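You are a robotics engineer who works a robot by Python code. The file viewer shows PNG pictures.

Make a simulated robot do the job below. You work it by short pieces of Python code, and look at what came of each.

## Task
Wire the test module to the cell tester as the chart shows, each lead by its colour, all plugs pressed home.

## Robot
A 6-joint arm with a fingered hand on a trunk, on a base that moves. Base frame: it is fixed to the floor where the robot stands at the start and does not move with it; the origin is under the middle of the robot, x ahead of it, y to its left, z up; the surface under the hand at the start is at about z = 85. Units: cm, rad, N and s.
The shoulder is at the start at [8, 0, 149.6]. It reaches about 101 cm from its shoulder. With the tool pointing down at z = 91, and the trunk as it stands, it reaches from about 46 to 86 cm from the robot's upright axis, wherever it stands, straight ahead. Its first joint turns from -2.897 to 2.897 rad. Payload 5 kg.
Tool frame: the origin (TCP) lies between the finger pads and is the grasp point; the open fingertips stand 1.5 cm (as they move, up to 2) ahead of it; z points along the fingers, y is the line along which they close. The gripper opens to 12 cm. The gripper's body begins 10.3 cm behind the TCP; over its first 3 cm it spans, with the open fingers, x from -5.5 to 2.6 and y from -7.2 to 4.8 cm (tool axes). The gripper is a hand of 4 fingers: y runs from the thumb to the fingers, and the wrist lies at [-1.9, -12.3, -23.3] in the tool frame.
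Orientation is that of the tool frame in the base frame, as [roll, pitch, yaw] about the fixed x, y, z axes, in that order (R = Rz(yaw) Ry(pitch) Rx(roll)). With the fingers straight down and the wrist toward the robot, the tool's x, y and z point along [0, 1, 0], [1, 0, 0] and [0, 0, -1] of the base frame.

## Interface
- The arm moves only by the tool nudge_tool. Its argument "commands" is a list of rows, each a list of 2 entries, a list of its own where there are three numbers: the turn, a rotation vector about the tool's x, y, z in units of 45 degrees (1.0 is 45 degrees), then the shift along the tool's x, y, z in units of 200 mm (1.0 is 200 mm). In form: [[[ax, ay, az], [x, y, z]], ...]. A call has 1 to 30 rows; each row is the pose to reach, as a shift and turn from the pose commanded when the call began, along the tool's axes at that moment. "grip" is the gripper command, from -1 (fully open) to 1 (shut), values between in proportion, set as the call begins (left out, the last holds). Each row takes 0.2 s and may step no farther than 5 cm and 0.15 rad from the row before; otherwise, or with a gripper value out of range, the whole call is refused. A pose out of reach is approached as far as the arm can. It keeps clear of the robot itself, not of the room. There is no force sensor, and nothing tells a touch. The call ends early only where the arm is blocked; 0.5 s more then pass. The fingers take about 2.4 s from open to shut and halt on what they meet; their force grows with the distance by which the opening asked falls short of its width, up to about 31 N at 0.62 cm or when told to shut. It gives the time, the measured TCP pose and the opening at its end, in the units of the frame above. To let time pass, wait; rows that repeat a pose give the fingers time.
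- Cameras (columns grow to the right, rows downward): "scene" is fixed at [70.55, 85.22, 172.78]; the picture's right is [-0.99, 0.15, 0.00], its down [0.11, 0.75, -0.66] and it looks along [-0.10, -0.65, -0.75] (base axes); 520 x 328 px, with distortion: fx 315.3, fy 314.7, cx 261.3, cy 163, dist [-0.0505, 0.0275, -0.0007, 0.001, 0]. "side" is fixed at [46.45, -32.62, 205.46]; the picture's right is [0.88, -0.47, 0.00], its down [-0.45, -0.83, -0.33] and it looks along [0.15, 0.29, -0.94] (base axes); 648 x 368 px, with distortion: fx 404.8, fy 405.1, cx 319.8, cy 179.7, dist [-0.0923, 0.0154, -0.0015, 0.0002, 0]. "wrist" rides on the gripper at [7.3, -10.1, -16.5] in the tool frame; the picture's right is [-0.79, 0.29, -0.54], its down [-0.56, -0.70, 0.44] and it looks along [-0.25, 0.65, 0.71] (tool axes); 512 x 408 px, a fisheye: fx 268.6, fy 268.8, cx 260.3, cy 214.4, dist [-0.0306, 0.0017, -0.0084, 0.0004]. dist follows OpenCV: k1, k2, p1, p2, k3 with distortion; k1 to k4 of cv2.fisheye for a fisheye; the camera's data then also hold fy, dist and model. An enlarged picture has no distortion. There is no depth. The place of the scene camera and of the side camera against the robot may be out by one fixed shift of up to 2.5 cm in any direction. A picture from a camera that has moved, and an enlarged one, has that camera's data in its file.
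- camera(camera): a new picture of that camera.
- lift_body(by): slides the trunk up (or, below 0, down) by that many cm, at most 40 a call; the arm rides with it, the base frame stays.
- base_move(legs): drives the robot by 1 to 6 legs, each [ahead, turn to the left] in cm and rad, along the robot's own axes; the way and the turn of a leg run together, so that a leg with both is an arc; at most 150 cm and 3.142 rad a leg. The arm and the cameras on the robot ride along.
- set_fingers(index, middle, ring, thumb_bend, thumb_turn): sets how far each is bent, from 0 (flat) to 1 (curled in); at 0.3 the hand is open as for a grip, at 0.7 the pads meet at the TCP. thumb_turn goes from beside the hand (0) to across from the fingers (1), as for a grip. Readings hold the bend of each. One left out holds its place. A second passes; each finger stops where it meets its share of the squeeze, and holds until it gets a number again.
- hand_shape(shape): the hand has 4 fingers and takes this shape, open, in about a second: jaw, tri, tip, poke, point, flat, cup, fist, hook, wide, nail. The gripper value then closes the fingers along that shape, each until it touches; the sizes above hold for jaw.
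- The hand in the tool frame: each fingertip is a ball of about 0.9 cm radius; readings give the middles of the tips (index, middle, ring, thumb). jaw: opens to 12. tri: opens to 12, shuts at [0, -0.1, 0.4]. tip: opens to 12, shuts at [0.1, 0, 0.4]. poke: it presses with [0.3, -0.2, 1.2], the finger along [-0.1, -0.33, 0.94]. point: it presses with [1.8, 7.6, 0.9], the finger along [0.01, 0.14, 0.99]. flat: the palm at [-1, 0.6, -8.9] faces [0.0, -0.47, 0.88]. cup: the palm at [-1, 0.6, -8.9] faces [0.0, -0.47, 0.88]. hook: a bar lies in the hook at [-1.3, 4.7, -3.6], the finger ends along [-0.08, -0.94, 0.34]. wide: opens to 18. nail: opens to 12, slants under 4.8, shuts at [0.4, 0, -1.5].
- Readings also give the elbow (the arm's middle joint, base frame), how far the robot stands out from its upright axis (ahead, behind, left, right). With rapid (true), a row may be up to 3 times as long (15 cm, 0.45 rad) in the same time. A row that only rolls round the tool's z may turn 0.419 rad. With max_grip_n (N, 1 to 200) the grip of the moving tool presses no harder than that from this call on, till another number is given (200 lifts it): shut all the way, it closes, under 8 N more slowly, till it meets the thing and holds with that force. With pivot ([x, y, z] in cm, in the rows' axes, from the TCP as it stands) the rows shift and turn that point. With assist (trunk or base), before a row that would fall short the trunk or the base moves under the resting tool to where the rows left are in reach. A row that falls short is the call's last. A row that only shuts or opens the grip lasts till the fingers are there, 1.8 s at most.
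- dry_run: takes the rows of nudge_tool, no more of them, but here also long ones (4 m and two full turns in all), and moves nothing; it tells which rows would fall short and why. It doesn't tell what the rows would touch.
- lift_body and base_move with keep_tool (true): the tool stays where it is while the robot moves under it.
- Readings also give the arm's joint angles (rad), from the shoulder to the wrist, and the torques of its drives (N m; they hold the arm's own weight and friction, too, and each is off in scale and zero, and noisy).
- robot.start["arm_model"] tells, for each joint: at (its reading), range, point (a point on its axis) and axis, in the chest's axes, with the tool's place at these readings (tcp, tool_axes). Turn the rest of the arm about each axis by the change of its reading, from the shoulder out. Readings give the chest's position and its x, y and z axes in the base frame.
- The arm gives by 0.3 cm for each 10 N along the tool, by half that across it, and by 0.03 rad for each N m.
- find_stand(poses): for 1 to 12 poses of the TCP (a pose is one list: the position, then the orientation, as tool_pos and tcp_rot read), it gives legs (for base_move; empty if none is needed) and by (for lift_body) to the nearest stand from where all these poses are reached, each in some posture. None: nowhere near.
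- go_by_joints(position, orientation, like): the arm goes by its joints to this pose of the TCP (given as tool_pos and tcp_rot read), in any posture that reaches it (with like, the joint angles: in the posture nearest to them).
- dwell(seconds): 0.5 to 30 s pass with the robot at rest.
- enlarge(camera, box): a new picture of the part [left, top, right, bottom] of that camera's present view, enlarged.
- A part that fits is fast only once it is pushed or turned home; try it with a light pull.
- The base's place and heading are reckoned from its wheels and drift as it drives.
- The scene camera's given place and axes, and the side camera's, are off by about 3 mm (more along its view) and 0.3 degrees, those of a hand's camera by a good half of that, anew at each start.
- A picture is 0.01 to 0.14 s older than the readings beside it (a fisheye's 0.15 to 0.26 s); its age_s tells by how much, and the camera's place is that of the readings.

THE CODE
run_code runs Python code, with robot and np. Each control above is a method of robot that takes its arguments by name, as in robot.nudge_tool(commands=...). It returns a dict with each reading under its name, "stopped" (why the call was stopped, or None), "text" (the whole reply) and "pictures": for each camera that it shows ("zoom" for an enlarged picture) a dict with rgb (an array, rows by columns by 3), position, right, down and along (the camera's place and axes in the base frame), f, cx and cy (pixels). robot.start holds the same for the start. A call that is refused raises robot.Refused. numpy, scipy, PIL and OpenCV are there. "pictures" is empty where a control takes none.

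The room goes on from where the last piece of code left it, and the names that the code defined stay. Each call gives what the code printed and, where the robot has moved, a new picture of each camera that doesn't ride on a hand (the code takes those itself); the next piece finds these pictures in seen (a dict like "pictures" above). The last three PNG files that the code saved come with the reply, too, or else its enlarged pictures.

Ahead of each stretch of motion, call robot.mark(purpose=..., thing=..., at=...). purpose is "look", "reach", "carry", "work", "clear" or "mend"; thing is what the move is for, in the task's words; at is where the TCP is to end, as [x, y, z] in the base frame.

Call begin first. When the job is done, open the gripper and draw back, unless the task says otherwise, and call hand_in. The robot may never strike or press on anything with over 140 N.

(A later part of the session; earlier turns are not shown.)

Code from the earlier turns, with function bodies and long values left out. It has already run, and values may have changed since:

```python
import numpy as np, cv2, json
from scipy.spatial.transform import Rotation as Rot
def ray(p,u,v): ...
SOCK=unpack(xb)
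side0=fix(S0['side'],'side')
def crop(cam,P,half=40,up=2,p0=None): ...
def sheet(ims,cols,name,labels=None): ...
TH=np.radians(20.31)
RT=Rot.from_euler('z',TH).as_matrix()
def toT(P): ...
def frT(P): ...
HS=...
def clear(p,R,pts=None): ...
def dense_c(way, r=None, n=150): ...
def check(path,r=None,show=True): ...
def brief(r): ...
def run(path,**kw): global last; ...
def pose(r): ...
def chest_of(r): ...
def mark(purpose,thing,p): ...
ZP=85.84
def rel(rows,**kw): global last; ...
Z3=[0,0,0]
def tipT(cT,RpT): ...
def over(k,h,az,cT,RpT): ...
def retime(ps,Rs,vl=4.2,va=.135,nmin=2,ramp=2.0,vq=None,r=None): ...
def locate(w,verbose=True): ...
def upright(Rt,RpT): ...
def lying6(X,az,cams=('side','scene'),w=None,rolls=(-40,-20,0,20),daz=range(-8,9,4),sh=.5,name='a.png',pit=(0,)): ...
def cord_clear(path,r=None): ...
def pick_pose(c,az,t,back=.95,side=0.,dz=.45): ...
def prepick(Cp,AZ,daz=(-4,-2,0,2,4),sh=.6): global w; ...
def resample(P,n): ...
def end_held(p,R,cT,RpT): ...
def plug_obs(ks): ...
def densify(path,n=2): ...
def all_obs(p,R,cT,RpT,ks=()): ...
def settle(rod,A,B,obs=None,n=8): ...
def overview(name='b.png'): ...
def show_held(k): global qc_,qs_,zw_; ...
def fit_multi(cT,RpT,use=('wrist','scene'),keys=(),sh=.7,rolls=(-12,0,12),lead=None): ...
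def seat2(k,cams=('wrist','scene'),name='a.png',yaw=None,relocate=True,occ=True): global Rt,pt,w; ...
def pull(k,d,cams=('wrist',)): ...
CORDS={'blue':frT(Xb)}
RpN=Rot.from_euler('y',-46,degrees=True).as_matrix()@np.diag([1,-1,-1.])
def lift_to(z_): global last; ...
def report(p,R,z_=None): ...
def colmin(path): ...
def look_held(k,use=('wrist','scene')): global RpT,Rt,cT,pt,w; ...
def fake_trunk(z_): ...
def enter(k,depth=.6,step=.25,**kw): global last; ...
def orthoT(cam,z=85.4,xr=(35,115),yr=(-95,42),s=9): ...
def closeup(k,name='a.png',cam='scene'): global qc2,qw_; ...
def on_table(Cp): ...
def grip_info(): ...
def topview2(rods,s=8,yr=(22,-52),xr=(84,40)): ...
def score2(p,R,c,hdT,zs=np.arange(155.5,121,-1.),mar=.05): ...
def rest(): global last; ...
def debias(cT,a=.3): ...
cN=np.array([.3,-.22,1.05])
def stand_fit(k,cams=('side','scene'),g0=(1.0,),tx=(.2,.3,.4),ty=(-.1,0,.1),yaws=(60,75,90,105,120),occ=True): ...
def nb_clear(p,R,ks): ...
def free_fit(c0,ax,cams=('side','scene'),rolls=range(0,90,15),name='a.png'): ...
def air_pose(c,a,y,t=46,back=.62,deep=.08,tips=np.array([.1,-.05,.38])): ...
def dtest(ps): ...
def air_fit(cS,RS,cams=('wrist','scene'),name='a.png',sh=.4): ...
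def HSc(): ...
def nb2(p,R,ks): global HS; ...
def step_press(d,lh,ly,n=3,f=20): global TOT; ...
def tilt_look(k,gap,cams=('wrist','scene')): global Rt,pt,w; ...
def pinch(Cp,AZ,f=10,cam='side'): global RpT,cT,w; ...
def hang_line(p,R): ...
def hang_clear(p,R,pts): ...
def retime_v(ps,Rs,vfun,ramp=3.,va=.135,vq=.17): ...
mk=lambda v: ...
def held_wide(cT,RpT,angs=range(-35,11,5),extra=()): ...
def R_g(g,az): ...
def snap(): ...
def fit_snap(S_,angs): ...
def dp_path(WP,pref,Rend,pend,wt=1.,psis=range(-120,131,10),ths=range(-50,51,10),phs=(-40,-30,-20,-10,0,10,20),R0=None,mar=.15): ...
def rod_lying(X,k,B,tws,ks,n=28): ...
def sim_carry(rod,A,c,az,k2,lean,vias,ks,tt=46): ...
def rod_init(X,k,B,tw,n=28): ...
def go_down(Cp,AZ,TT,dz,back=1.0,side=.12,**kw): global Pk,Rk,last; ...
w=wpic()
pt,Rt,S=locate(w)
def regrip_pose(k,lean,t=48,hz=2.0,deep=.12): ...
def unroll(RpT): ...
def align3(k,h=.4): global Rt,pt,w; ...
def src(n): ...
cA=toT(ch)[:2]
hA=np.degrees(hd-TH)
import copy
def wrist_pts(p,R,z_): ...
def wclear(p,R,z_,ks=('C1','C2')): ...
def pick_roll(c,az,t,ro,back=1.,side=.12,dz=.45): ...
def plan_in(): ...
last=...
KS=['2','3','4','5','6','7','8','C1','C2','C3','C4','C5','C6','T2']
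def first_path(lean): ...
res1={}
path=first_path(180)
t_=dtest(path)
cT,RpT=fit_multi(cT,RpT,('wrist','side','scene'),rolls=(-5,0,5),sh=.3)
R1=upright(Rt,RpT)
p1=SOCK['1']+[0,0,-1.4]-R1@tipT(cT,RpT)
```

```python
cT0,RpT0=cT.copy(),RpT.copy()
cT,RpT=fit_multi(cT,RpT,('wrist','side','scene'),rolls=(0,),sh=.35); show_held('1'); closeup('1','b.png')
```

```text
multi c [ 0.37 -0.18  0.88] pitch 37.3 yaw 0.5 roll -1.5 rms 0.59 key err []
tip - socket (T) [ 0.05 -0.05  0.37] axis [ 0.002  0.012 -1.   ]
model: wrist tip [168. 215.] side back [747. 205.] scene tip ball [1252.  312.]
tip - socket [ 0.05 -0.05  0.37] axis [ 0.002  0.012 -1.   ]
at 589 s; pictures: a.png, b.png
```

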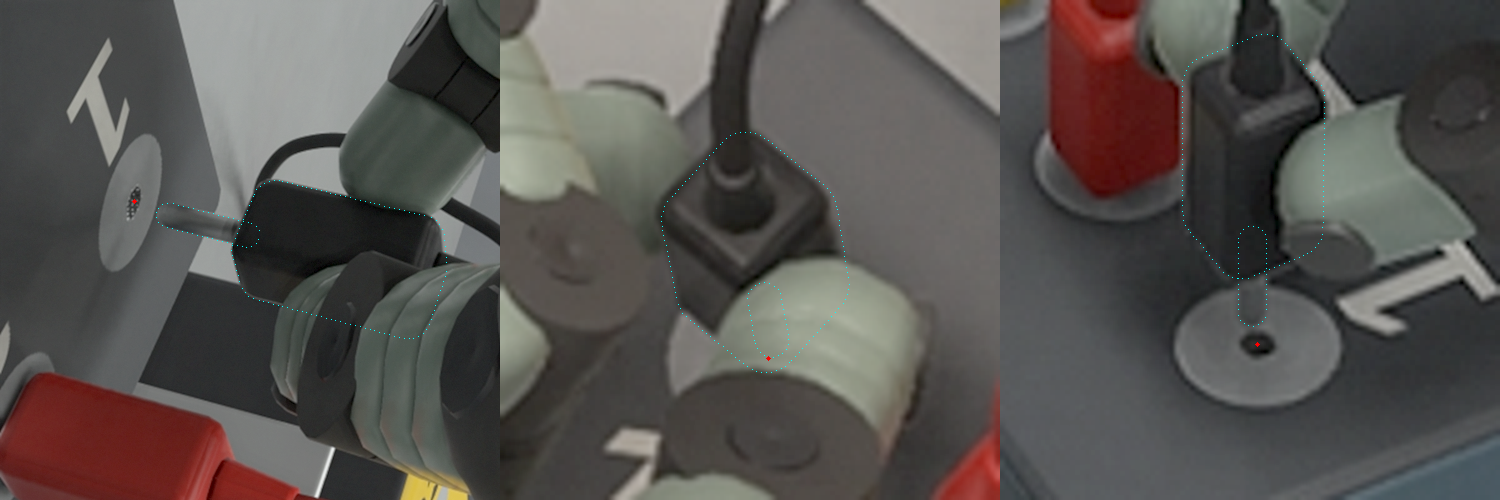

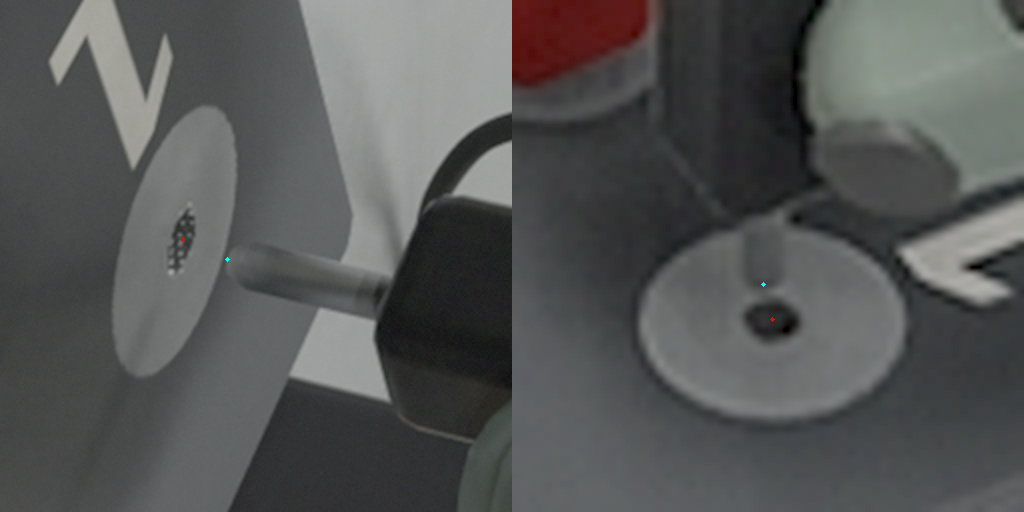

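```python
enter('1',.7); TOT=np.zeros(3); step_press(.45,-.12,-.12,f=14); tilt_look('1',.65,('wrist','scene'))
```

```text
t 590.5 T [ 54.16 -12.93  94.08] gap 1.17 tips [0.1, 1.47, 0.5] [-0.05, -1.36, 0.39] q [-0.564, -0.29, 0.0, 2.032, 0.932, -1.196, -2.285] stopped None
t 591.4 T [ 54.36 -12.97  93.63] gap 1.1 tips [0.1, 1.47, 0.5] [-0.07, -1.24, 0.3] q [-0.56, -0.286, 0.0, 2.016, 0.941, -1.192, -2.299] stopped None
  tq [0.54, 3.78, -0.58, 8.09, 0.6, 0.68, 0.26]
[0.84, 3.85, -0.61, 7.97, 0.67, 0.6, 0.25] [[0.1, 1.47, 0.5], [-0.07, -1.24, 0.3]]
gap 0.53 yaw 97 top leans (x,y) 0.011 -0.010 shift [ 0.   -0.02] rms 0.67
tip - socket [ 0.09 -0.09 -0.99] axis [ 0.007  0.001 -1.   ]
at 592 s; pictures: scene, side, a.png, b.png
```

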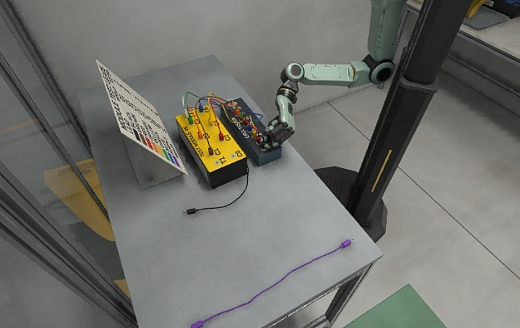

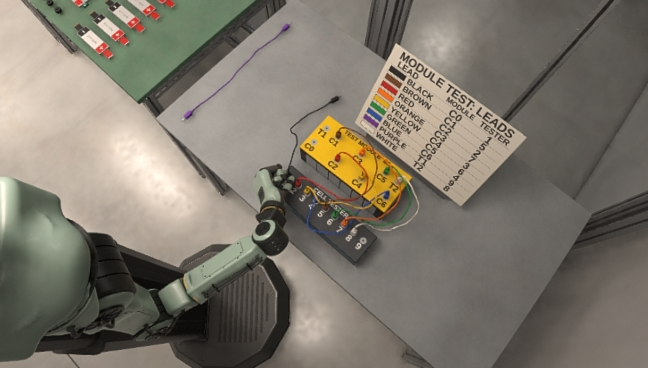

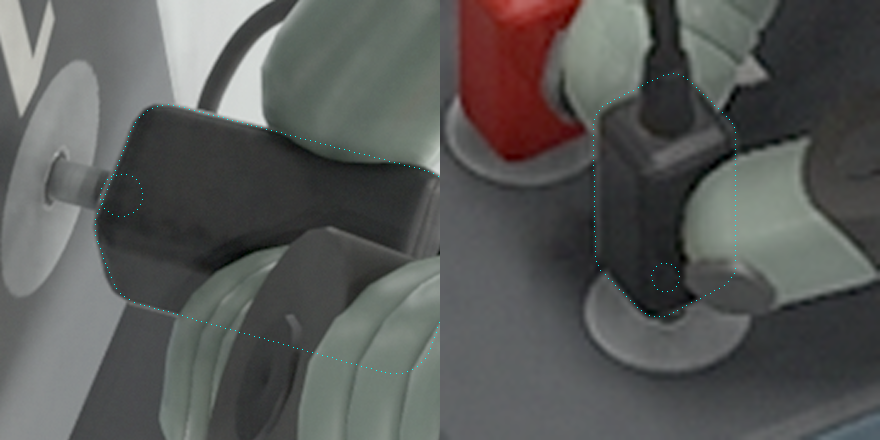

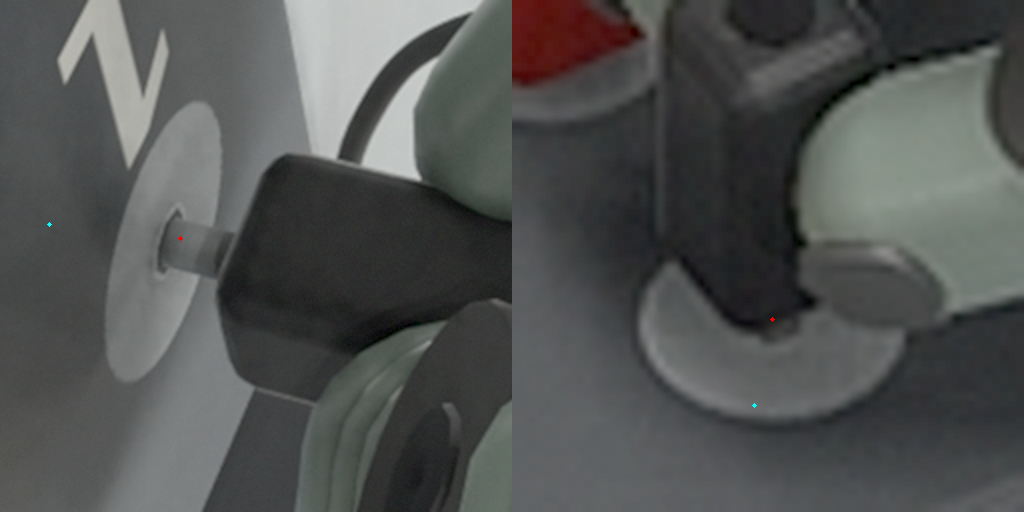

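```python
step_press(1.3,-.17,-.15,n=5,f=16); g=seat2('1',('wrist',))
if g[0]<.08:
    PRESSED=TOT; pull('1',1.3,('wrist','scene'))
```

```text
t 593.2 T [ 54.33 -13.05  92.9 ] gap 1.1 tips [0.1, 1.47, 0.5] [-0.14, -1.33, 0.3] q [-0.553, -0.286, 0.0, 1.988, 0.958, -1.178, -2.33] stopped None
  tq [1.65, 1.79, -0.54, 3.31, -1.5, 0.33, 0.44]
[1.65, 1.46, -0.6, 3.47, -1.4, 0.39, 0.4] [[0.1, 1.47, 0.5], [-0.14, -1.33, 0.3]]
seat 1 wrist gap -0.04 yaw 98 rms 1.24 score 0.90
t 595.0 T [ 54.31 -12.98  93.22] gap 1.03 tips [0.1, 1.47, 0.5] [0.28, -1.37, 0.47] q [-0.564, -0.288, 0.0, 2.011, 0.935, -1.187, -2.299] stopped None
  tq [-0.17, 7.27, -0.71, 12.81, 2.81, 1.15, 0.11]
seat 1 wrist gap -0.06 yaw 113 rms 0.83 score 0.86
seat 1 scene gap -0.03 yaw 92 rms 0.60 score 0.82
at 595 s; pictures: scene, side, a.png
```

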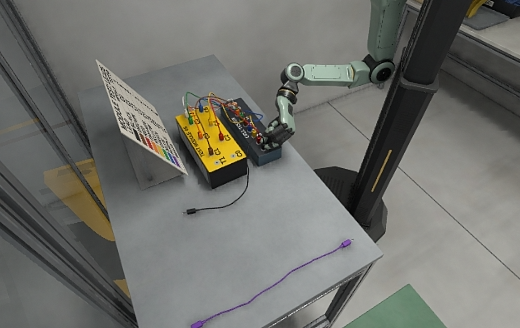

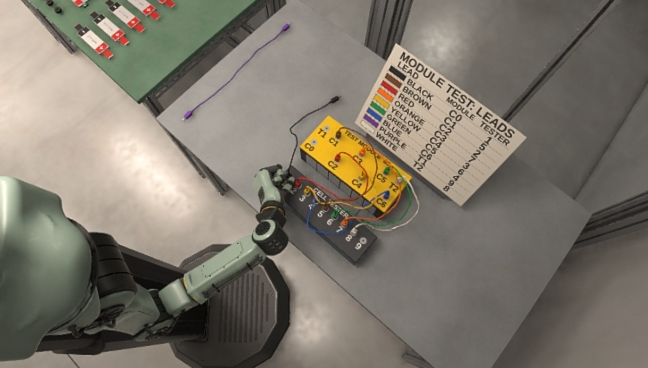

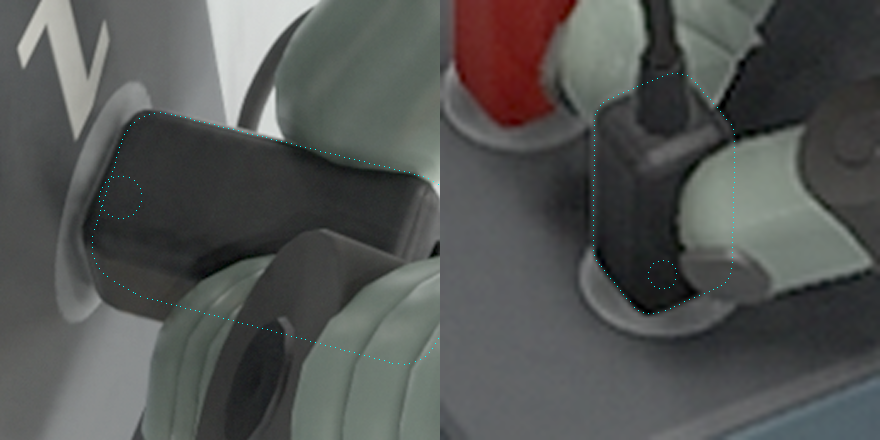

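```python
o_,d_=ray(side0,334,100); Xf=o_+d_*(ZP-o_[2])/d_[2]; print(toT(Xf))
xf=lying6(Xf,-10,daz=range(-16,17,4),sh=1.2,name='a.png')
cv2.imwrite('b.png',cv2.cvtColor(np.hstack([orthoT('side',xr=(45,100),yr=(-25,20),s=12),orthoT('scene',xr=(45,100),yr=(-25,20),s=12)]),cv2.COLOR_RGB2BGR))
Cf=xf[:3].copy(); Cf[2]=ZP; Af=np.degrees(xf[3]-TH)
for da in (-5,0,5):
    v=pick_pose(Cf,Af+da,46,back=1.); print(da,score2(*v,cA,hA),clear(*v))
```

```text
[86.347 -3.824 85.84 ]
  T [86.68 -3.87 85.88] az -15.7 pitch 0.1 roll 2.6 rms 0.63 sc 0.82
  T [86.68 -3.87 85.88] az -15.7 pitch 0.2 roll 2.6 rms 0.63 sc 0.82
  T [86.68 -3.87 85.88] az -15.7 pitch 0.1 roll 2.6 rms 0.64 sc 0.82
-5 121-126 {'table': 0.7, 'mod': 3.5, 'tes': 17.5, 'chart': 8.5}
0 121-131 {'table': 0.7, 'mod': 2.9, 'tes': 17.0, 'chart': 8.0}
5 121-135 {'table': 0.7, 'mod': 2.4, 'tes': 16.7, 'chart': 7.7}
at 595 s; pictures: a.png, b.png
```

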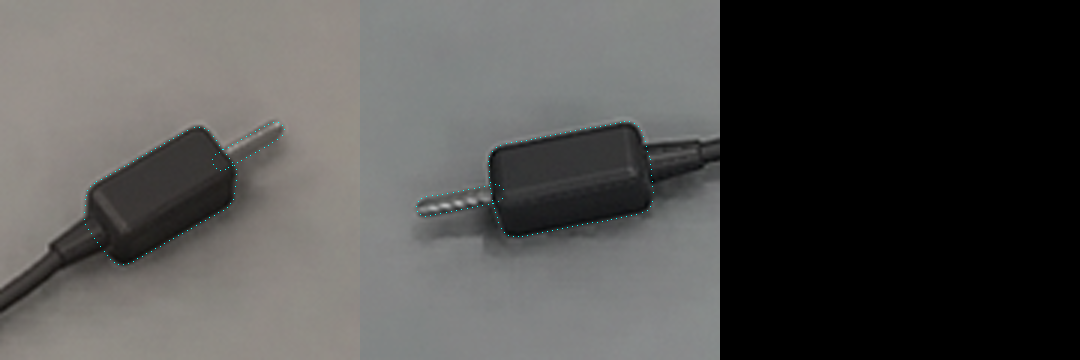

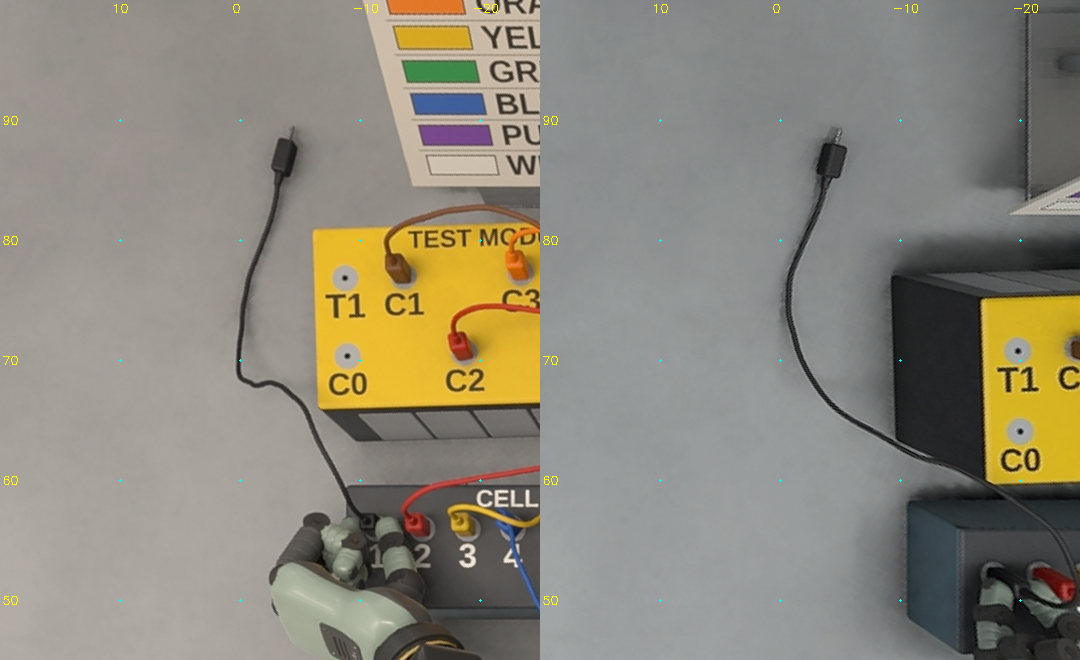

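```python
CORDS['black']=resample(np.array([(54.8,-13.05,94.9),(55.5,-12.7,97.5),(58.5,-11,99),(62,-9,97.5),(64.5,-7,94),(66.3,-4,89.5),(68.5,-1.2,86.3),(74,-.6,85.4),(79,-1.4,85.4),(84,-3.1,85.8)]),30)[0]@RT.T
ZN=128.5; AZp=Af+5; Pk,Rk=pick_pose(Cf,AZp,46,back=1.,side=.1); pre=Pk-Rk[:,2]*1.6+[0,0,1.8]; dzt=chest_of(last)[0][2]-ZN
print(report(Pk,Rk,ZN)); print(report(pre,Rk,ZN)); print(report(Pk+[0,0,4],Rk,ZN))
p_,R_=pose(last); top=pre+[0,0,dzt]
V=dp_path([(55,-8,103),(64,-2,108),(76,-1,110)],[(60,-40),(0,-10),(-62,28)],Rk,top,psis=range(-110,111,10))
ps,Rs=dense_c([(p_-R_[:,2]*2.4+[0,0,.1],R_)]+V+[(top,Rk)],n=300); path=retime(ps,Rs,vl=4,va=.148,vq=.24,ramp=2.5); m=check(path); cord_clear(path); print(colmin(path),dtest(path[:18]))
f_=fake_trunk(ZN); print(report(*over('C0',-1.4,100,cN,RpN),ZN))
```

```text
q [-1.31  0.78  0.    0.86 -0.98 -1.52  2.49] m 0.41 col 9.7 {'table': 0.7, 'mod': 2.3, 'tes': 16.6, 'chart': 7.6, 'arm': 7.8}{'blue': 27.1, 'white': 32.2, 'green': 27.8, 'orange': 19.4, 'brown': 11.8, 'red': 18.1, 'yellow': 25.0, 'black': 1.0}
q [-1.32  0.75  0.    1.01 -0.98 -1.6   2.41] m 0.41 col 9.6 {'table': 3.6, 'mod': 2.1, 'tes': 15.7, 'chart': 8.1, 'arm': 7.9}{'blue': 26.1, 'white': 31.9, 'green': 27.5, 'orange': 18.7, 'brown': 10.5, 'red': 16.9, 'yellow': 23.8, 'black': 2.7}
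q [-1.31  0.79  0.    0.98 -0.97 -1.59  2.4 ] m 0.42 col 9.7 {'table': 4.7, 'mod': 2.3, 'tes': 16.8, 'chart': 7.8, 'arm': 8.3}{'blue': 26.7, 'white': 31.8, 'green': 27.4, 'orange': 18.6, 'brown': 10.3, 'red': 17.1, 'yellow': 24.5, 'black': 4.0}
   (55, -8, 103) (70, -30, 0) [-0.9  -0.09  0.    2.3   0.4  -1.5  -1.22]
   (64, -2, 108) (10, 0, 0) [-1.12  0.3   0.    2.06 -0.07 -1.72  0.08]
   (76, -1, 110) (-60, 20, 0) [-1.27  0.55  0.    1.63 -0.62 -1.73  1.35]
rows 30 joint margin 0.26 at 5 max dq 0.24 {'table': 7.9, 'mod': 9.3, 'tes': 2.0, 'chart': 11.8, 'arm': 17.8} q end [-1.32  0.75  0.    1.01 -0.98 -1.6   2.41]
  cord red [1, 2, 3, 4, 6, 8, 10, 11, 12, 14, 15, 16, 17, 19, 19, 19, 19, 19, 19, 19, 19, 19, 19, 19, 19, 19, 19, 19, 19, 19]
  cord black [2, 2, 2, 2, 2, 4, 5, 5, 6, 7, 8, 9, 10, 11, 11, 12, 13, 14, 15, 16, 17, 18, 18, 19, 19, 19, 18, 18, 18, 18]
-0.3 would fall short: row 1, 2, 3, 4 (row 1: the arm would meet the robot's body; short by 0.8 cm and 0.0 rad; another posture of the arm reaches the last
q [-1.27  0.41  0.    2.   -0.77 -1.7  -0.41] m 0.30 col 8.9 {'table': 11.5, 'mod': 1.8, 'tes': 8.5, 'chart': 15.1, 'arm': 5.6}{'blue': 15.3, 'white': 26.9, 'green': 20.7, 'orange': 13.7, 'brown': 5.7, 'red': 8.5, 'yellow': 12.8, 'black': 1.6}
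at 595 s; pictures: scene, side
```

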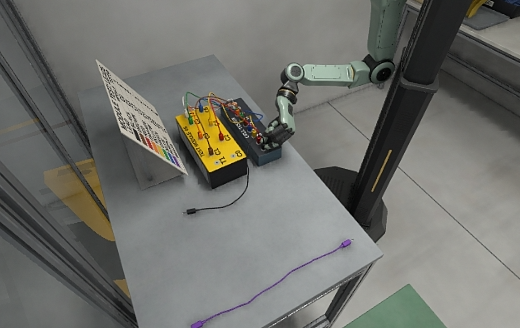

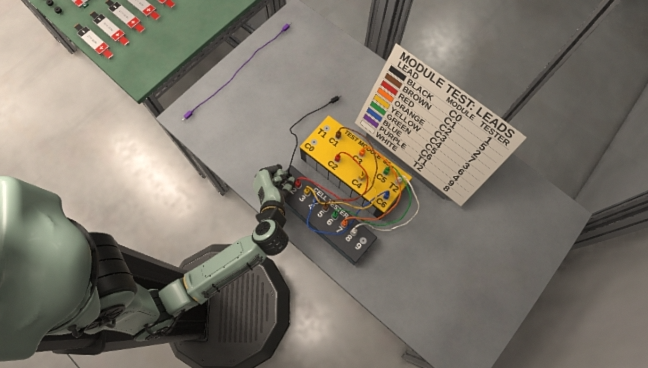

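```python
w1_=(p_+frT((-.5,.15,2.6)),R_@Rot.from_rotvec([0,-np.radians(6),0]).as_matrix()); print(report(*w1_)); print(toT(w1_[1][:,2]),toT(R_[:,2]))
V=dp_path([(54,-9,102.5),(64,-2,108),(76,-1,110)],[(75,-33),(5,-8),(-60,26)],Rk,top,psis=range(-110,111,10))
ps,Rs=dense_c([w1_]+V+[(top,Rk)],n=300); path=retime(ps,Rs,vl=4,va=.148,vq=.25,ramp=2.2); m=check(path); cord_clear(path); print(colmin(path),dtest(path[:18]))
print([nb2(p,R,['1','2']) for p,R in path[:5]])
```

```text
q [-0.54 -0.34  0.    2.07  1.   -1.15 -2.39] m 0.50 col -0.5 {'table': 10.0, 'mod': 9.2, 'tes': 4.1, 'chart': 29.4, 'arm': 18.8}{'blue': 7.7, 'white': 21.5, 'green': 14.4, 'orange': 17.8, 'brown': 11.2, 'red': 1.3, 'yellow': 4.4, 'black': 1.0}
[ 0.857 -0.006 -0.515] [ 0.799 -0.007 -0.602]
   (54, -9, 102.5) (70, -30, 0) [-0.87 -0.12  0.    2.32  0.43 -1.5  -1.25]
   (64, -2, 108) (10, 0, 0) [-1.12  0.3   0.    2.06 -0.07 -1.72  0.08]
   (76, -1, 110) (-60, 20, 0) [-1.27  0.55  0.    1.63 -0.62 -1.73  1.35]
rows 30 joint margin 0.24 at 7 max dq 0.25 {'table': 8.3, 'mod': 8.8, 'tes': 2.4, 'chart': 11.8, 'arm': 17.7} q end [-1.32  0.75  0.    1.01 -0.98 -1.6   2.41]
  cord red [1, 1, 2, 4, 5, 7, 8, 10, 11, 13, 14, 16, 17, 18, 19, 19, 19, 19, 19, 19, 19, 19, 19, 19, 19, 19, 19, 19, 19, 19]
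  cord black [1, 1, 1, 1, 2, 3, 4, 5, 6, 7, 8, 9, 10, 11, 11, 12, 13, 14, 15, 16, 17, 18, 18, 19, 19, 19, 18, 18, 18, 18]
-0.4 would fall short: row 1, 2, 3, 4 (row 1: the arm would meet the robot's body; short by 0.9 cm and 0.035 rad; another posture of the arm reaches the la
[{'1': -0.28, '2': 0.68}, {'1': 0.39, '2': 1.52}, {'1': 1.57, '2': 2.75}, {'1': 2.92, '2': 4.29}, {'1': 4.33, '2': 5.91}]
at 595 s; pictures: scene, side
```

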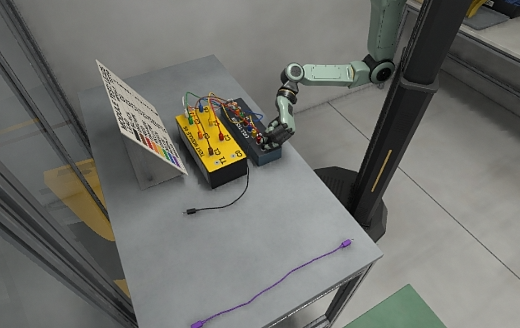

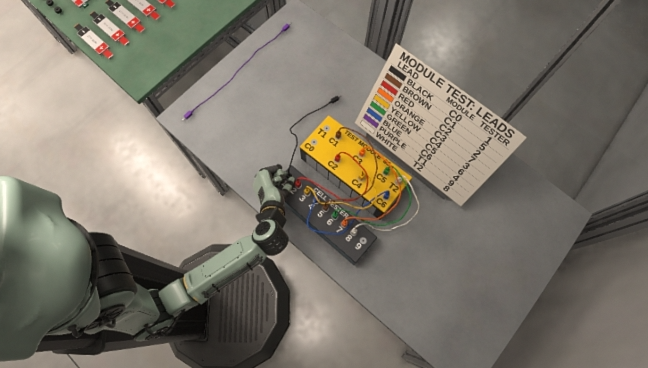

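```python
w1_=(p_+frT((-.7,.15,2.6)),R_@Rot.from_rotvec([0,np.radians(7),0]).as_matrix()); print(report(*w1_))
ps,Rs=dense_c([w1_]+V+[(top,Rk)],n=300); path=retime(ps,Rs,vl=4,va=.148,vq=.25,ramp=2.2); m=check(path); cord_clear(path); print(colmin(path),dtest(path[:18]))
print([nb2(p,R,['1','2']) for p,R in path[:5]])
```

```text
q [-0.58 -0.25  0.    2.11  0.83 -1.34 -2.08] m 0.45 col 2.8 {'table': 10.1, 'mod': 9.4, 'tes': 4.3, 'chart': 29.5, 'arm': 20.5}{'blue': 7.7, 'white': 21.5, 'green': 14.4, 'orange': 17.8, 'brown': 11.3, 'red': 1.3, 'yellow': 4.5, 'black': 1.1}
rows 29 joint margin 0.24 at 6 max dq 0.25 {'table': 8.1, 'mod': 8.8, 'tes': 2.3, 'chart': 11.8, 'arm': 17.9} q end [-1.32  0.75  0.    1.01 -0.98 -1.6   2.41]
  cord red [1, 1, 3, 5, 7, 9, 10, 12, 13, 15, 16, 17, 19, 19, 19, 19, 19, 19, 19, 19, 19, 19, 19, 19, 19, 19, 19, 19, 19]
  cord black [1, 1, 1, 2, 3, 5, 6, 6, 7, 8, 9, 10, 11, 11, 12, 13, 14, 15, 16, 17, 18, 18, 19, 19, 19, 18, 18, 18, 18]
1.5 every row is in reach
[{'1': -0.29, '2': 0.63}, {'1': 0.43, '2': 1.5}, {'1': 1.87, '2': 3.14}, {'1': 3.87, '2': 5.43}, {'1': 5.89, '2': 7.68}]
at 595 s; pictures: scene, side
```

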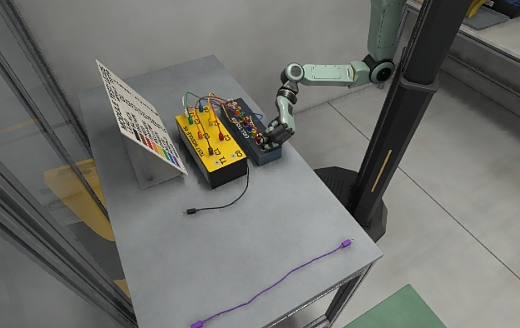

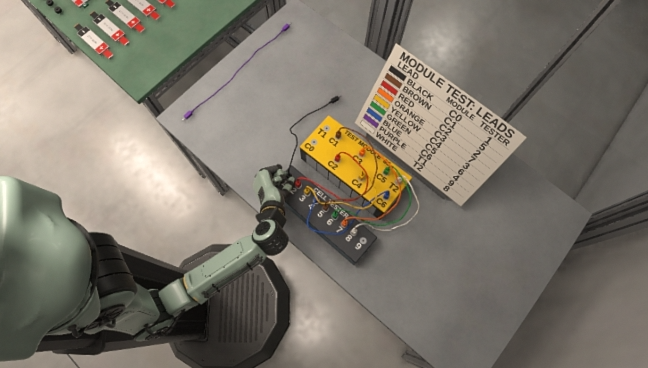

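```python
mark('clear','black lead, plug in socket 1',w1_[0]); run([(p_-[0,0,.12],R_)]*2,grip=.69,max_grip_n=8)
mark('reach','black lead, free plug',Pk); run(path)
if not last['stopped']:
    print(toT(pose(last)[0]-top)); lift_to(chest_of(last)[0][2]-(pose(last)[0][2]-pre[2])); rest(); print(last['joint torques'])
    Cp,AZ=prepick(Cf,Af,daz=range(-6,7,2),sh=.9); print(toT(on_table(Cp)),toT(Cf)); overview('b.png')
```

```text
t 595.9 T [ 54.3  -12.82  93.4 ] gap 1.61 tips [0.24, 1.67, 0.46] [0.28, -1.71, 0.45] q [-0.565, -0.29, 0.0, 2.012, 0.937, -1.183, -2.3] stopped None
  err [-0.01  0.17  0.3 ] [ 0.001  0.    -0.   ]
t 602.1 T [ 84.6   -3.78 108.33] gap 1.83 tips [0.08, 1.79, 0.5] [0.0, -1.97, 0.45] q [-1.312, 0.75, 0.0, 1.004, -0.976, -1.59, 2.405] stopped None
  err [ 0.06 -0.21 -0.11] [-0.002 -0.     0.001]
[ 0.057 -0.213 -0.111]
t 605.0 T [84.53 -3.7  89.34] gap 1.83 tips [0.08, 1.79, 0.5] [0.0, -1.97, 0.45] q [-1.312, 0.752, 0.0, 1.004, -0.976, -1.59, 2.403] stopped None
[0.22, 26.54, -0.65, 9.92, -1.51, 0.29, 0.03]
lying T [86.98 -3.61 85.76] az -14.8 rms 0.45 score 0.73
[86.951 -3.57  85.84 ] [86.678 -3.873 85.84 ]
at 605 s; pictures: scene, side, a.png, b.png
```

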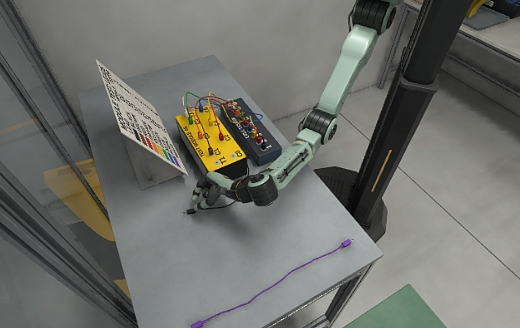

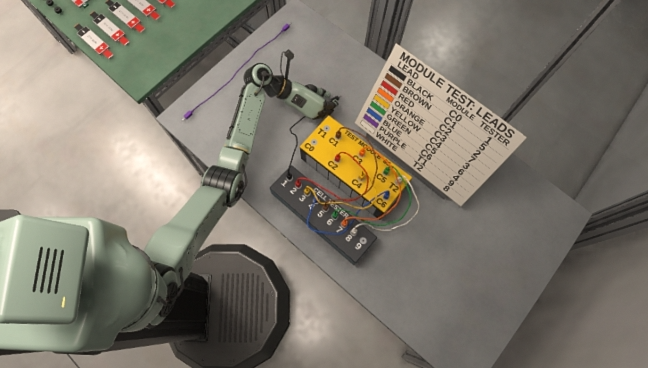

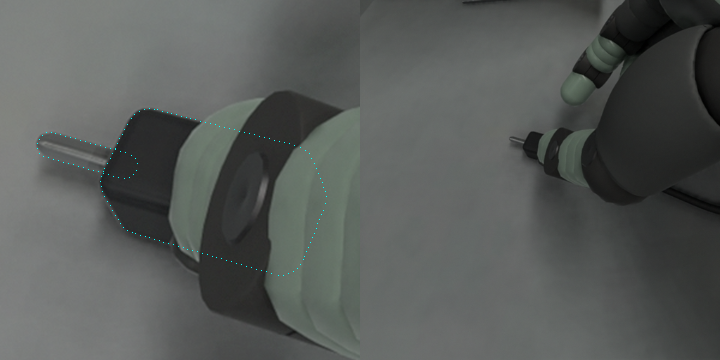

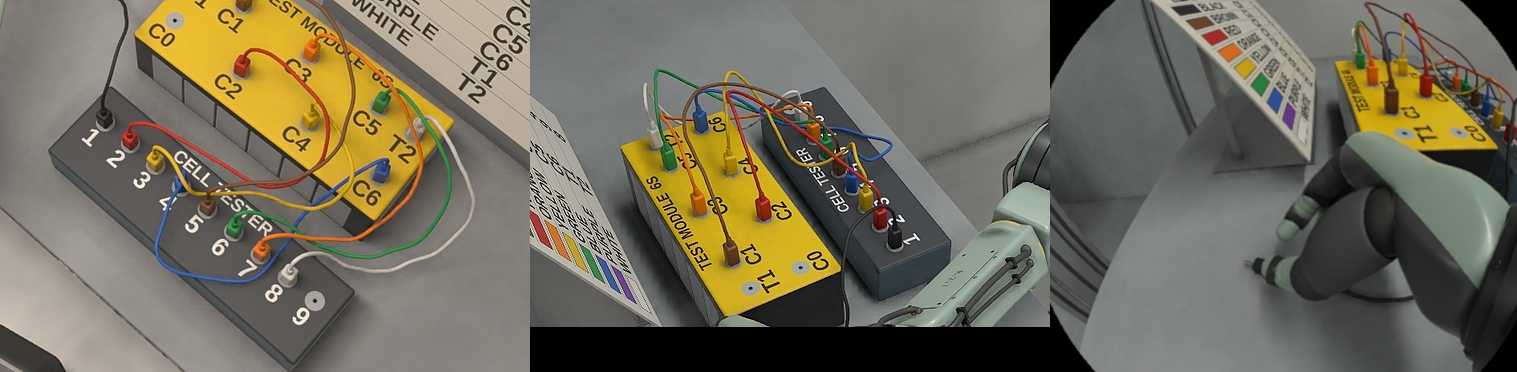

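```python
_=locate(w)
Cp=on_table(Cp); go_down(Cp,AZ+3,47,.43,back=1.0,side=.08,grip=.55); e=pose(last)[0][2]-Pk[2]; print(e)
if e<.25:
    p_,R_=pose(last); rel([(Z3,R_.T@np.array([0,0,max(0,e-.12)]))]*2,grip=1,max_grip_n=10); rest(); brief(last); print(last['joint torques'])
    S1=snap(); c_,R2,im=fit_snap(S1,(40,48)); q=crop('scene',p_,44,5); sheet([im,q['rgb'][:510,:510]],2,'a.png')
```

```text
locate dT [-0.23 -0.26  0.03] [-0.     0.001  0.002] {'T1': 0.005, 'C0': 0.005}
t 606.9 T [85.82 -3.31 86.38] gap 2.7 tips [0.06, 2.2, 0.55] [0.13, -2.35, 0.26] q [-1.312, 0.815, 0.0, 0.787, -0.99, -1.517, 2.56] stopped None
  err [-0.14  0.13  0.11] [ 0.003 -0.001 -0.008]
  tq [0.39, 25.16, -0.5, 8.91, -0.9, -0.03, -0.12]
0.10999999999998522
t 607.8 T [85.84 -3.37 86.42] gap 0.76 tips [0.3, 1.44, 0.62] [0.2, -1.7, 0.41] q [-1.312, 0.815, 0.0, 0.787, -0.99, -1.515, 2.56] stopped None
  tq [0.87, 25.5, -0.52, 8.31, -1.07, -0.28, -0.08]
t 608.3 T [86.   -3.29 86.32] gap 1.02 tips [0.23, 1.3, 0.49] [0.24, -1.53, 0.33] q [-1.312, 0.815, 0.0, 0.785, -0.99, -1.515, 2.562] stopped None
[0.62, 25.52, -0.88, 8.44, -1.15, -0.32, -0.07]
t 608.3 [ 0.27 -0.01  1.42] pitch 46.1 yaw 1.4 roll -2.5 rms 0.36 sc 0.74 tips [[-0.55, -1.48, 0.31], [-0.73, 1.34, 0.55]]
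at 608 s; pictures: scene, side, a.png
```

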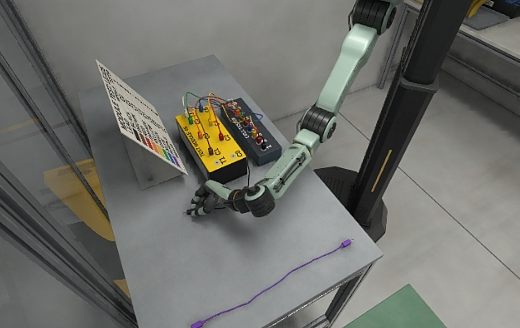

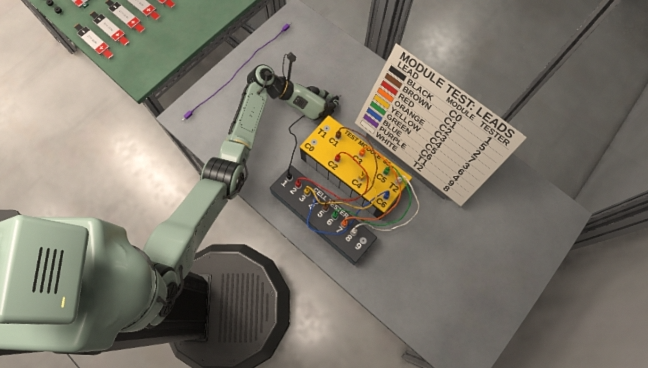

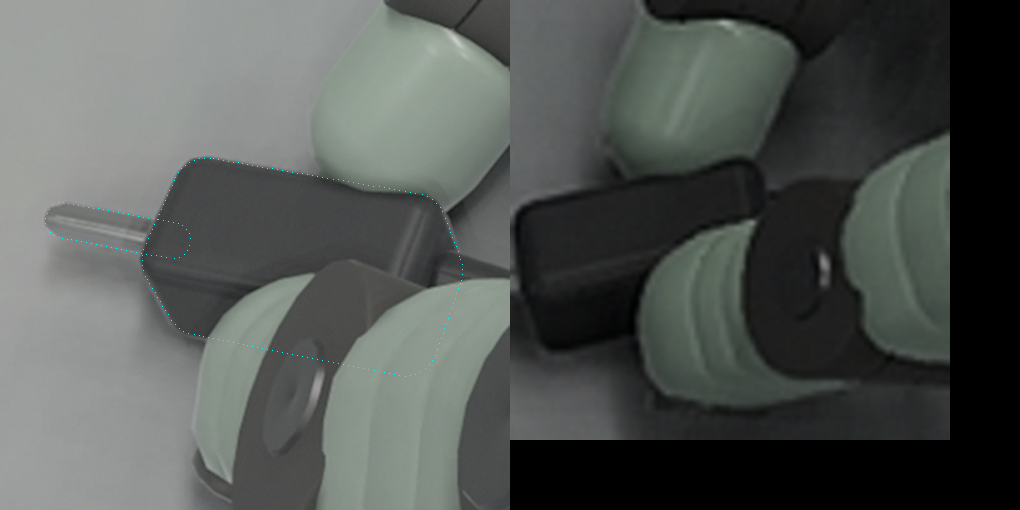

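```python
cT,RpT=debias(c_),R2; p_,R_=pose(last); rod0,A1,f,az=res1[180]; rod0=copy.deepcopy(rod0); KS1=KS+['1']
settle(rod0,A1,end_held(p_,R_,cT,RpT),plug_obs(KS),n=4); rs=[rod0.X]; plans={}
for lean in (80,100,120):
    pe,Re=over('C0',1.8,lean,cT,RpT); pa=pe+frT((.5,1.5,3.5)); d=lean-100
    print(lean,report(*over('C0',-1.4,lean,cT,RpT)))
    V=dp_path([(82.5,-1,96),(74.5,-4,103.5)],[(-80+d*.2,28),(-35+d*.6,-12)],Re,pa,psis=range(-110,61,10))
    ps,Rs=dense_c([(p_+frT((0,.2,2.5)),R_)]+V+[(pa,Re),(pe,Re)],n=300); path=retime(ps,Rs,vl=3.5,va=.145,vq=.22,ramp=2.5); check(path); print(colmin(path)); plans[lean]=path
    rod=copy.deepcopy(rod0); hist=[]
    for p,R in densify([(p_,R_)]+path+[over('C0',-1.4,lean,cT,RpT)],2): rod.step(A1,end_held(p,R,cT,RpT),all_obs(p,R,cT,RpT,KS),outer=1); hist.append(rod.X.copy())
    settle(rod,A1,end_held(p,R,cT,RpT),plug_obs(KS),n=10); rs.append(rod.X); print('twist',np.degrees(rod.th))
    if lean==100: h100=hist
sheet([topview2(rs,xr=(92,40)),topview2([h100[i] for i in np.linspace(6,len(h100)-1,8).astype(int)],xr=(92,40))],2,'a.png')
```

```text
80 q [-1.3   0.55  0.    1.75 -0.98 -1.86 -0.16] m 0.15 col 9.2 {'table': 11.6, 'mod': 1.9, 'tes': 8.9, 'chart': 14.5, 'arm': 6.4}{'blue': 15.9, 'white': 26.2, 'green': 21.2, 'orange': 13.0, 'brown': 5.1, 'red': 8.4, 'yellow': 13.2, 'black': 2.1}
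   (82.5, -1, 96) (-80, 30, -10) [-1.34  0.79  0.    1.2  -0.95 -1.73  1.84]
   (74.5, -4, 103.5) (-40, -10, -20) [-1.35  0.7   0.    1.65 -1.   -1.8   0.58]
rows 20 joint margin 0.07 at 16 max dq 0.21 {'table': 1.4, 'mod': 3.0, 'tes': 11.4, 'chart': 8.2, 'arm': 7.8} q end [-1.3   0.59  0.    1.78 -1.   -1.9  -0.23]
9.1
twist -22.759048871261136
100 q [-1.27  0.42  0.    1.98 -0.77 -1.72 -0.42] m 0.29 col 9.0 {'table': 11.6, 'mod': 1.9, 'tes': 8.6, 'chart': 15.2, 'arm': 5.8}{'blue': 15.3, 'white': 26.9, 'green': 20.7, 'orange': 13.7, 'brown': 5.8, 'red': 8.5, 'yellow': 12.8, 'black': 1.8}
   (82.5, -1, 96) (-70, 30, -10) [-1.31  0.7   0.    1.37 -0.88 -1.64  1.66]
   (74.5, -4, 103.5) (-30, -10, -20) [-1.32  0.64  0.    1.78 -0.88 -1.73  0.44]
rows 21 joint margin 0.18 at 17 max dq 0.22 {'table': 1.4, 'mod': 3.0, 'tes': 11.2, 'chart': 8.2, 'arm': 6.5} q end [-1.27  0.48  0.    2.01 -0.78 -1.78 -0.48]
9.2
twist -25.277904472170224
120 q [-1.18  0.32  0.    2.16 -0.45 -1.62 -0.69] m 0.39 col 9.1 {'table': 11.6, 'mod': 1.9, 'tes': 8.5, 'chart': 16.0, 'arm': 6.5}{'blue': 14.7, 'white': 26.6, 'green': 20.2, 'orange': 14.2, 'brown': 6.5, 'red': 7.9, 'yellow': 12.0, 'black': 1.6}
   (82.5, -1, 96) (-70, 20, -10) [-1.31  0.8   0.    1.23 -0.87 -1.73  1.56]
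   (74.5, -4, 103.5) (-20, -10, -10) [-1.25  0.69  0.    1.79 -0.66 -1.83  0.29]
rows 23 joint margin 0.18 at 13 max dq 0.22 {'table': 1.4, 'mod': 3.0, 'tes': 11.1, 'chart': 8.2, 'arm': 6.4} q end [-1.18  0.38  0.    2.19 -0.46 -1.7  -0.73]
9.4
twist -12.163823854321576
at 608 s; pictures: a.png
```

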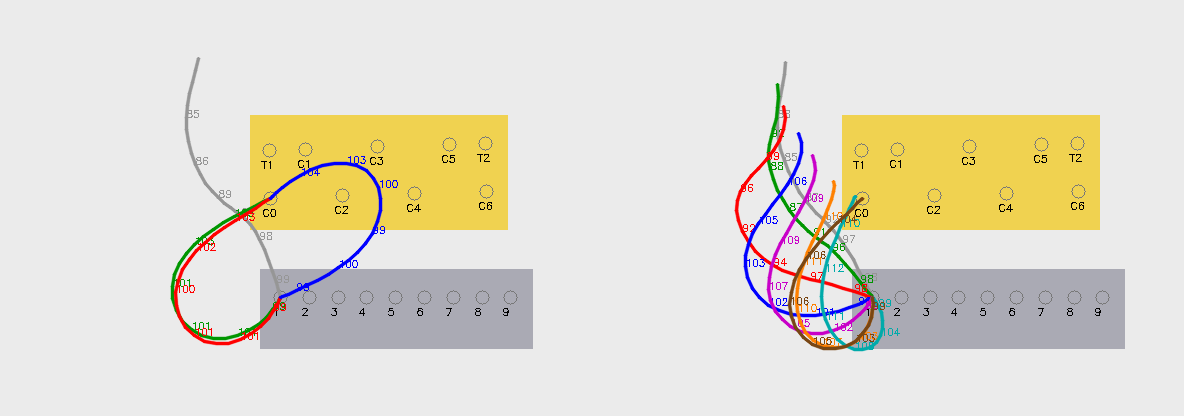

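```python
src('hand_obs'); ims=[]
for lean in (80,100,120):
    rod=copy.deepcopy(rod0); ds=[]
    for p,R in densify([(p_,R_)]+plans[lean]+[over('C0',-1.4,lean,cT,RpT)],2):
        rod.step(A1,end_held(p,R,cT,RpT),all_obs(p,R,cT,RpT,KS),outer=1); O=toT(HS[:,:3]@R.T+p); D=np.linalg.norm(rod.X[:,None]-O[None],axis=2)-HS[:,3]; ds.append((D[:,45:].min(),D[:-3,:45].min()))
    settle(rod,A1,end_held(p,R,cT,RpT),all_obs(p,R,cT,RpT,KS),n=6)
    print(lean,'cam',np.round(np.array(ds)[::2,0],0).tolist(),'\n   hand',np.round(np.array(ds)[::2,1],1).tolist())
    im=topview2([rod.X],xr=(92,40),yr=(22,-32))
    for P,r_ in zip(O,HS[:,3]): cv2.circle(im,(int((22-P[1])*8),int((92-P[0])*8)),int(r_*8),(0,120,0),1)
    cv2.putText(im,'%d'%O[-1,2],(int((22-O[-1,1])*8),int((92-O[-1,0])*8)),0,.4,(255,0,0),1); ims.append(im)
sheet(ims,3,'a.png')
```

```text
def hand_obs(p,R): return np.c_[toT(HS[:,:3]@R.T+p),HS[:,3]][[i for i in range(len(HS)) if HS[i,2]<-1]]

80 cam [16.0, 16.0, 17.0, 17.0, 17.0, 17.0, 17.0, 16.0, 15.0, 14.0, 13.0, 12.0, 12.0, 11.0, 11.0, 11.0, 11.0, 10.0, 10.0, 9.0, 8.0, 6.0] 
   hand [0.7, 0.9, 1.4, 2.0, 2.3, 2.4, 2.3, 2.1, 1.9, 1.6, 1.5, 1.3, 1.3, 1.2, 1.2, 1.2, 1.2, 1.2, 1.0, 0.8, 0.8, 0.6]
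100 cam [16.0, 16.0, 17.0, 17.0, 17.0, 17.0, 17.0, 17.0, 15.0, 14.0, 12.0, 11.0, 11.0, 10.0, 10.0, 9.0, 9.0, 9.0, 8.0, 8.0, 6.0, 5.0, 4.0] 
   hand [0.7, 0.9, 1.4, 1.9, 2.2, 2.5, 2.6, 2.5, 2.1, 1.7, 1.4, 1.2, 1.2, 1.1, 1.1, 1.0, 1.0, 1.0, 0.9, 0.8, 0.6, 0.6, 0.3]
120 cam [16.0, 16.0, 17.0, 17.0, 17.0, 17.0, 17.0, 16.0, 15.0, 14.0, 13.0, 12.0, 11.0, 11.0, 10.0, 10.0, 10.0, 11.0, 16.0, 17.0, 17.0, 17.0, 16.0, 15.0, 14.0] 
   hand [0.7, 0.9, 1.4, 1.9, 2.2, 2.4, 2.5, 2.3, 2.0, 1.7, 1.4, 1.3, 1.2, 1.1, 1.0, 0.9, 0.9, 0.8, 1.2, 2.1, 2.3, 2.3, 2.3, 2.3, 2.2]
at 608 s; pictures: a.png
```

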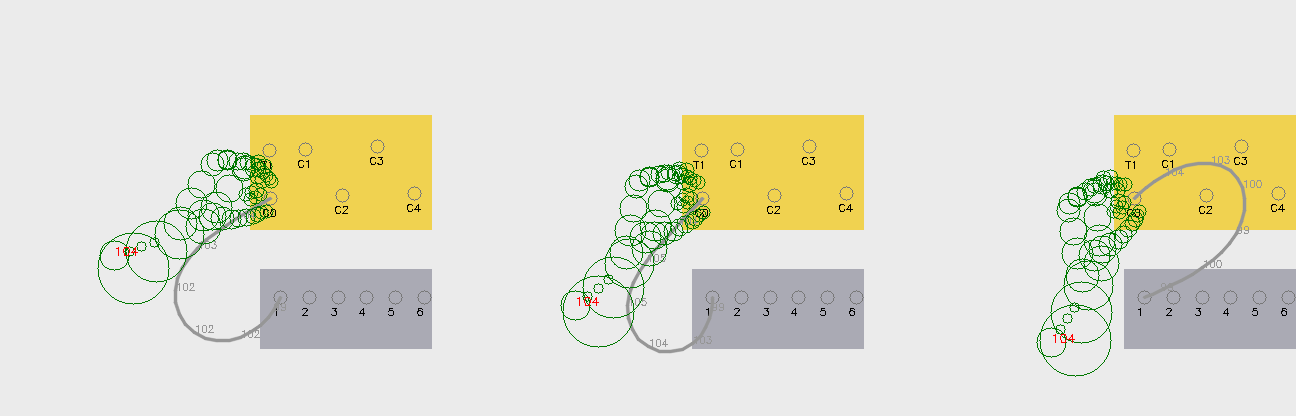

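```python
path=plans[120]; print(dtest(path)); CORDS.pop('black'); cord_clear(path)
mark('carry','black lead to module socket C0',path[-1][0]); run(path,grip=1,max_grip_n=12); rest()
look_held('C0',('wrist','side')); grip_info(); overview('b.png')
```

```text
every row is in reach
t 613.4 T [ 66.85 -11.51 100.36] gap 1.11 tips [0.23, 1.3, 0.49] [0.2, -1.65, 0.44] q [-1.18, 0.375, 0.0, 2.194, -0.461, -1.702, -0.731] stopped None
  err [-0.26 -0.21 -0.12] [-0.001  0.001 -0.001]
locate dT [ 0.07 -0.16  0.05] [-0.     0.001 -0.   ] {'T1': 0.002, 'C0': 0.002}
refit c [ 0.38 -0.15  1.18] moved [ 0.01 -0.    0.01] pitch 45.6 yaw 2.4 rms 0.58 score 0.97
multi c [ 0.44 -0.27  0.96] pitch 45.0 yaw 2.1 roll -5.8 rms 0.63 key err []
tip - socket (T) [-0.39 -0.18  1.82] axis [-0.001  0.022 -1.   ]
model: wrist tip [175. 219.] side back [754. 193.] scene tip ball [1258.  316.]
tips in plug frame [[-0.42, -1.6, 0.03], [-0.59, 1.33, 0.34]]
at 614 s; pictures: scene, side, a.png, b.png
```

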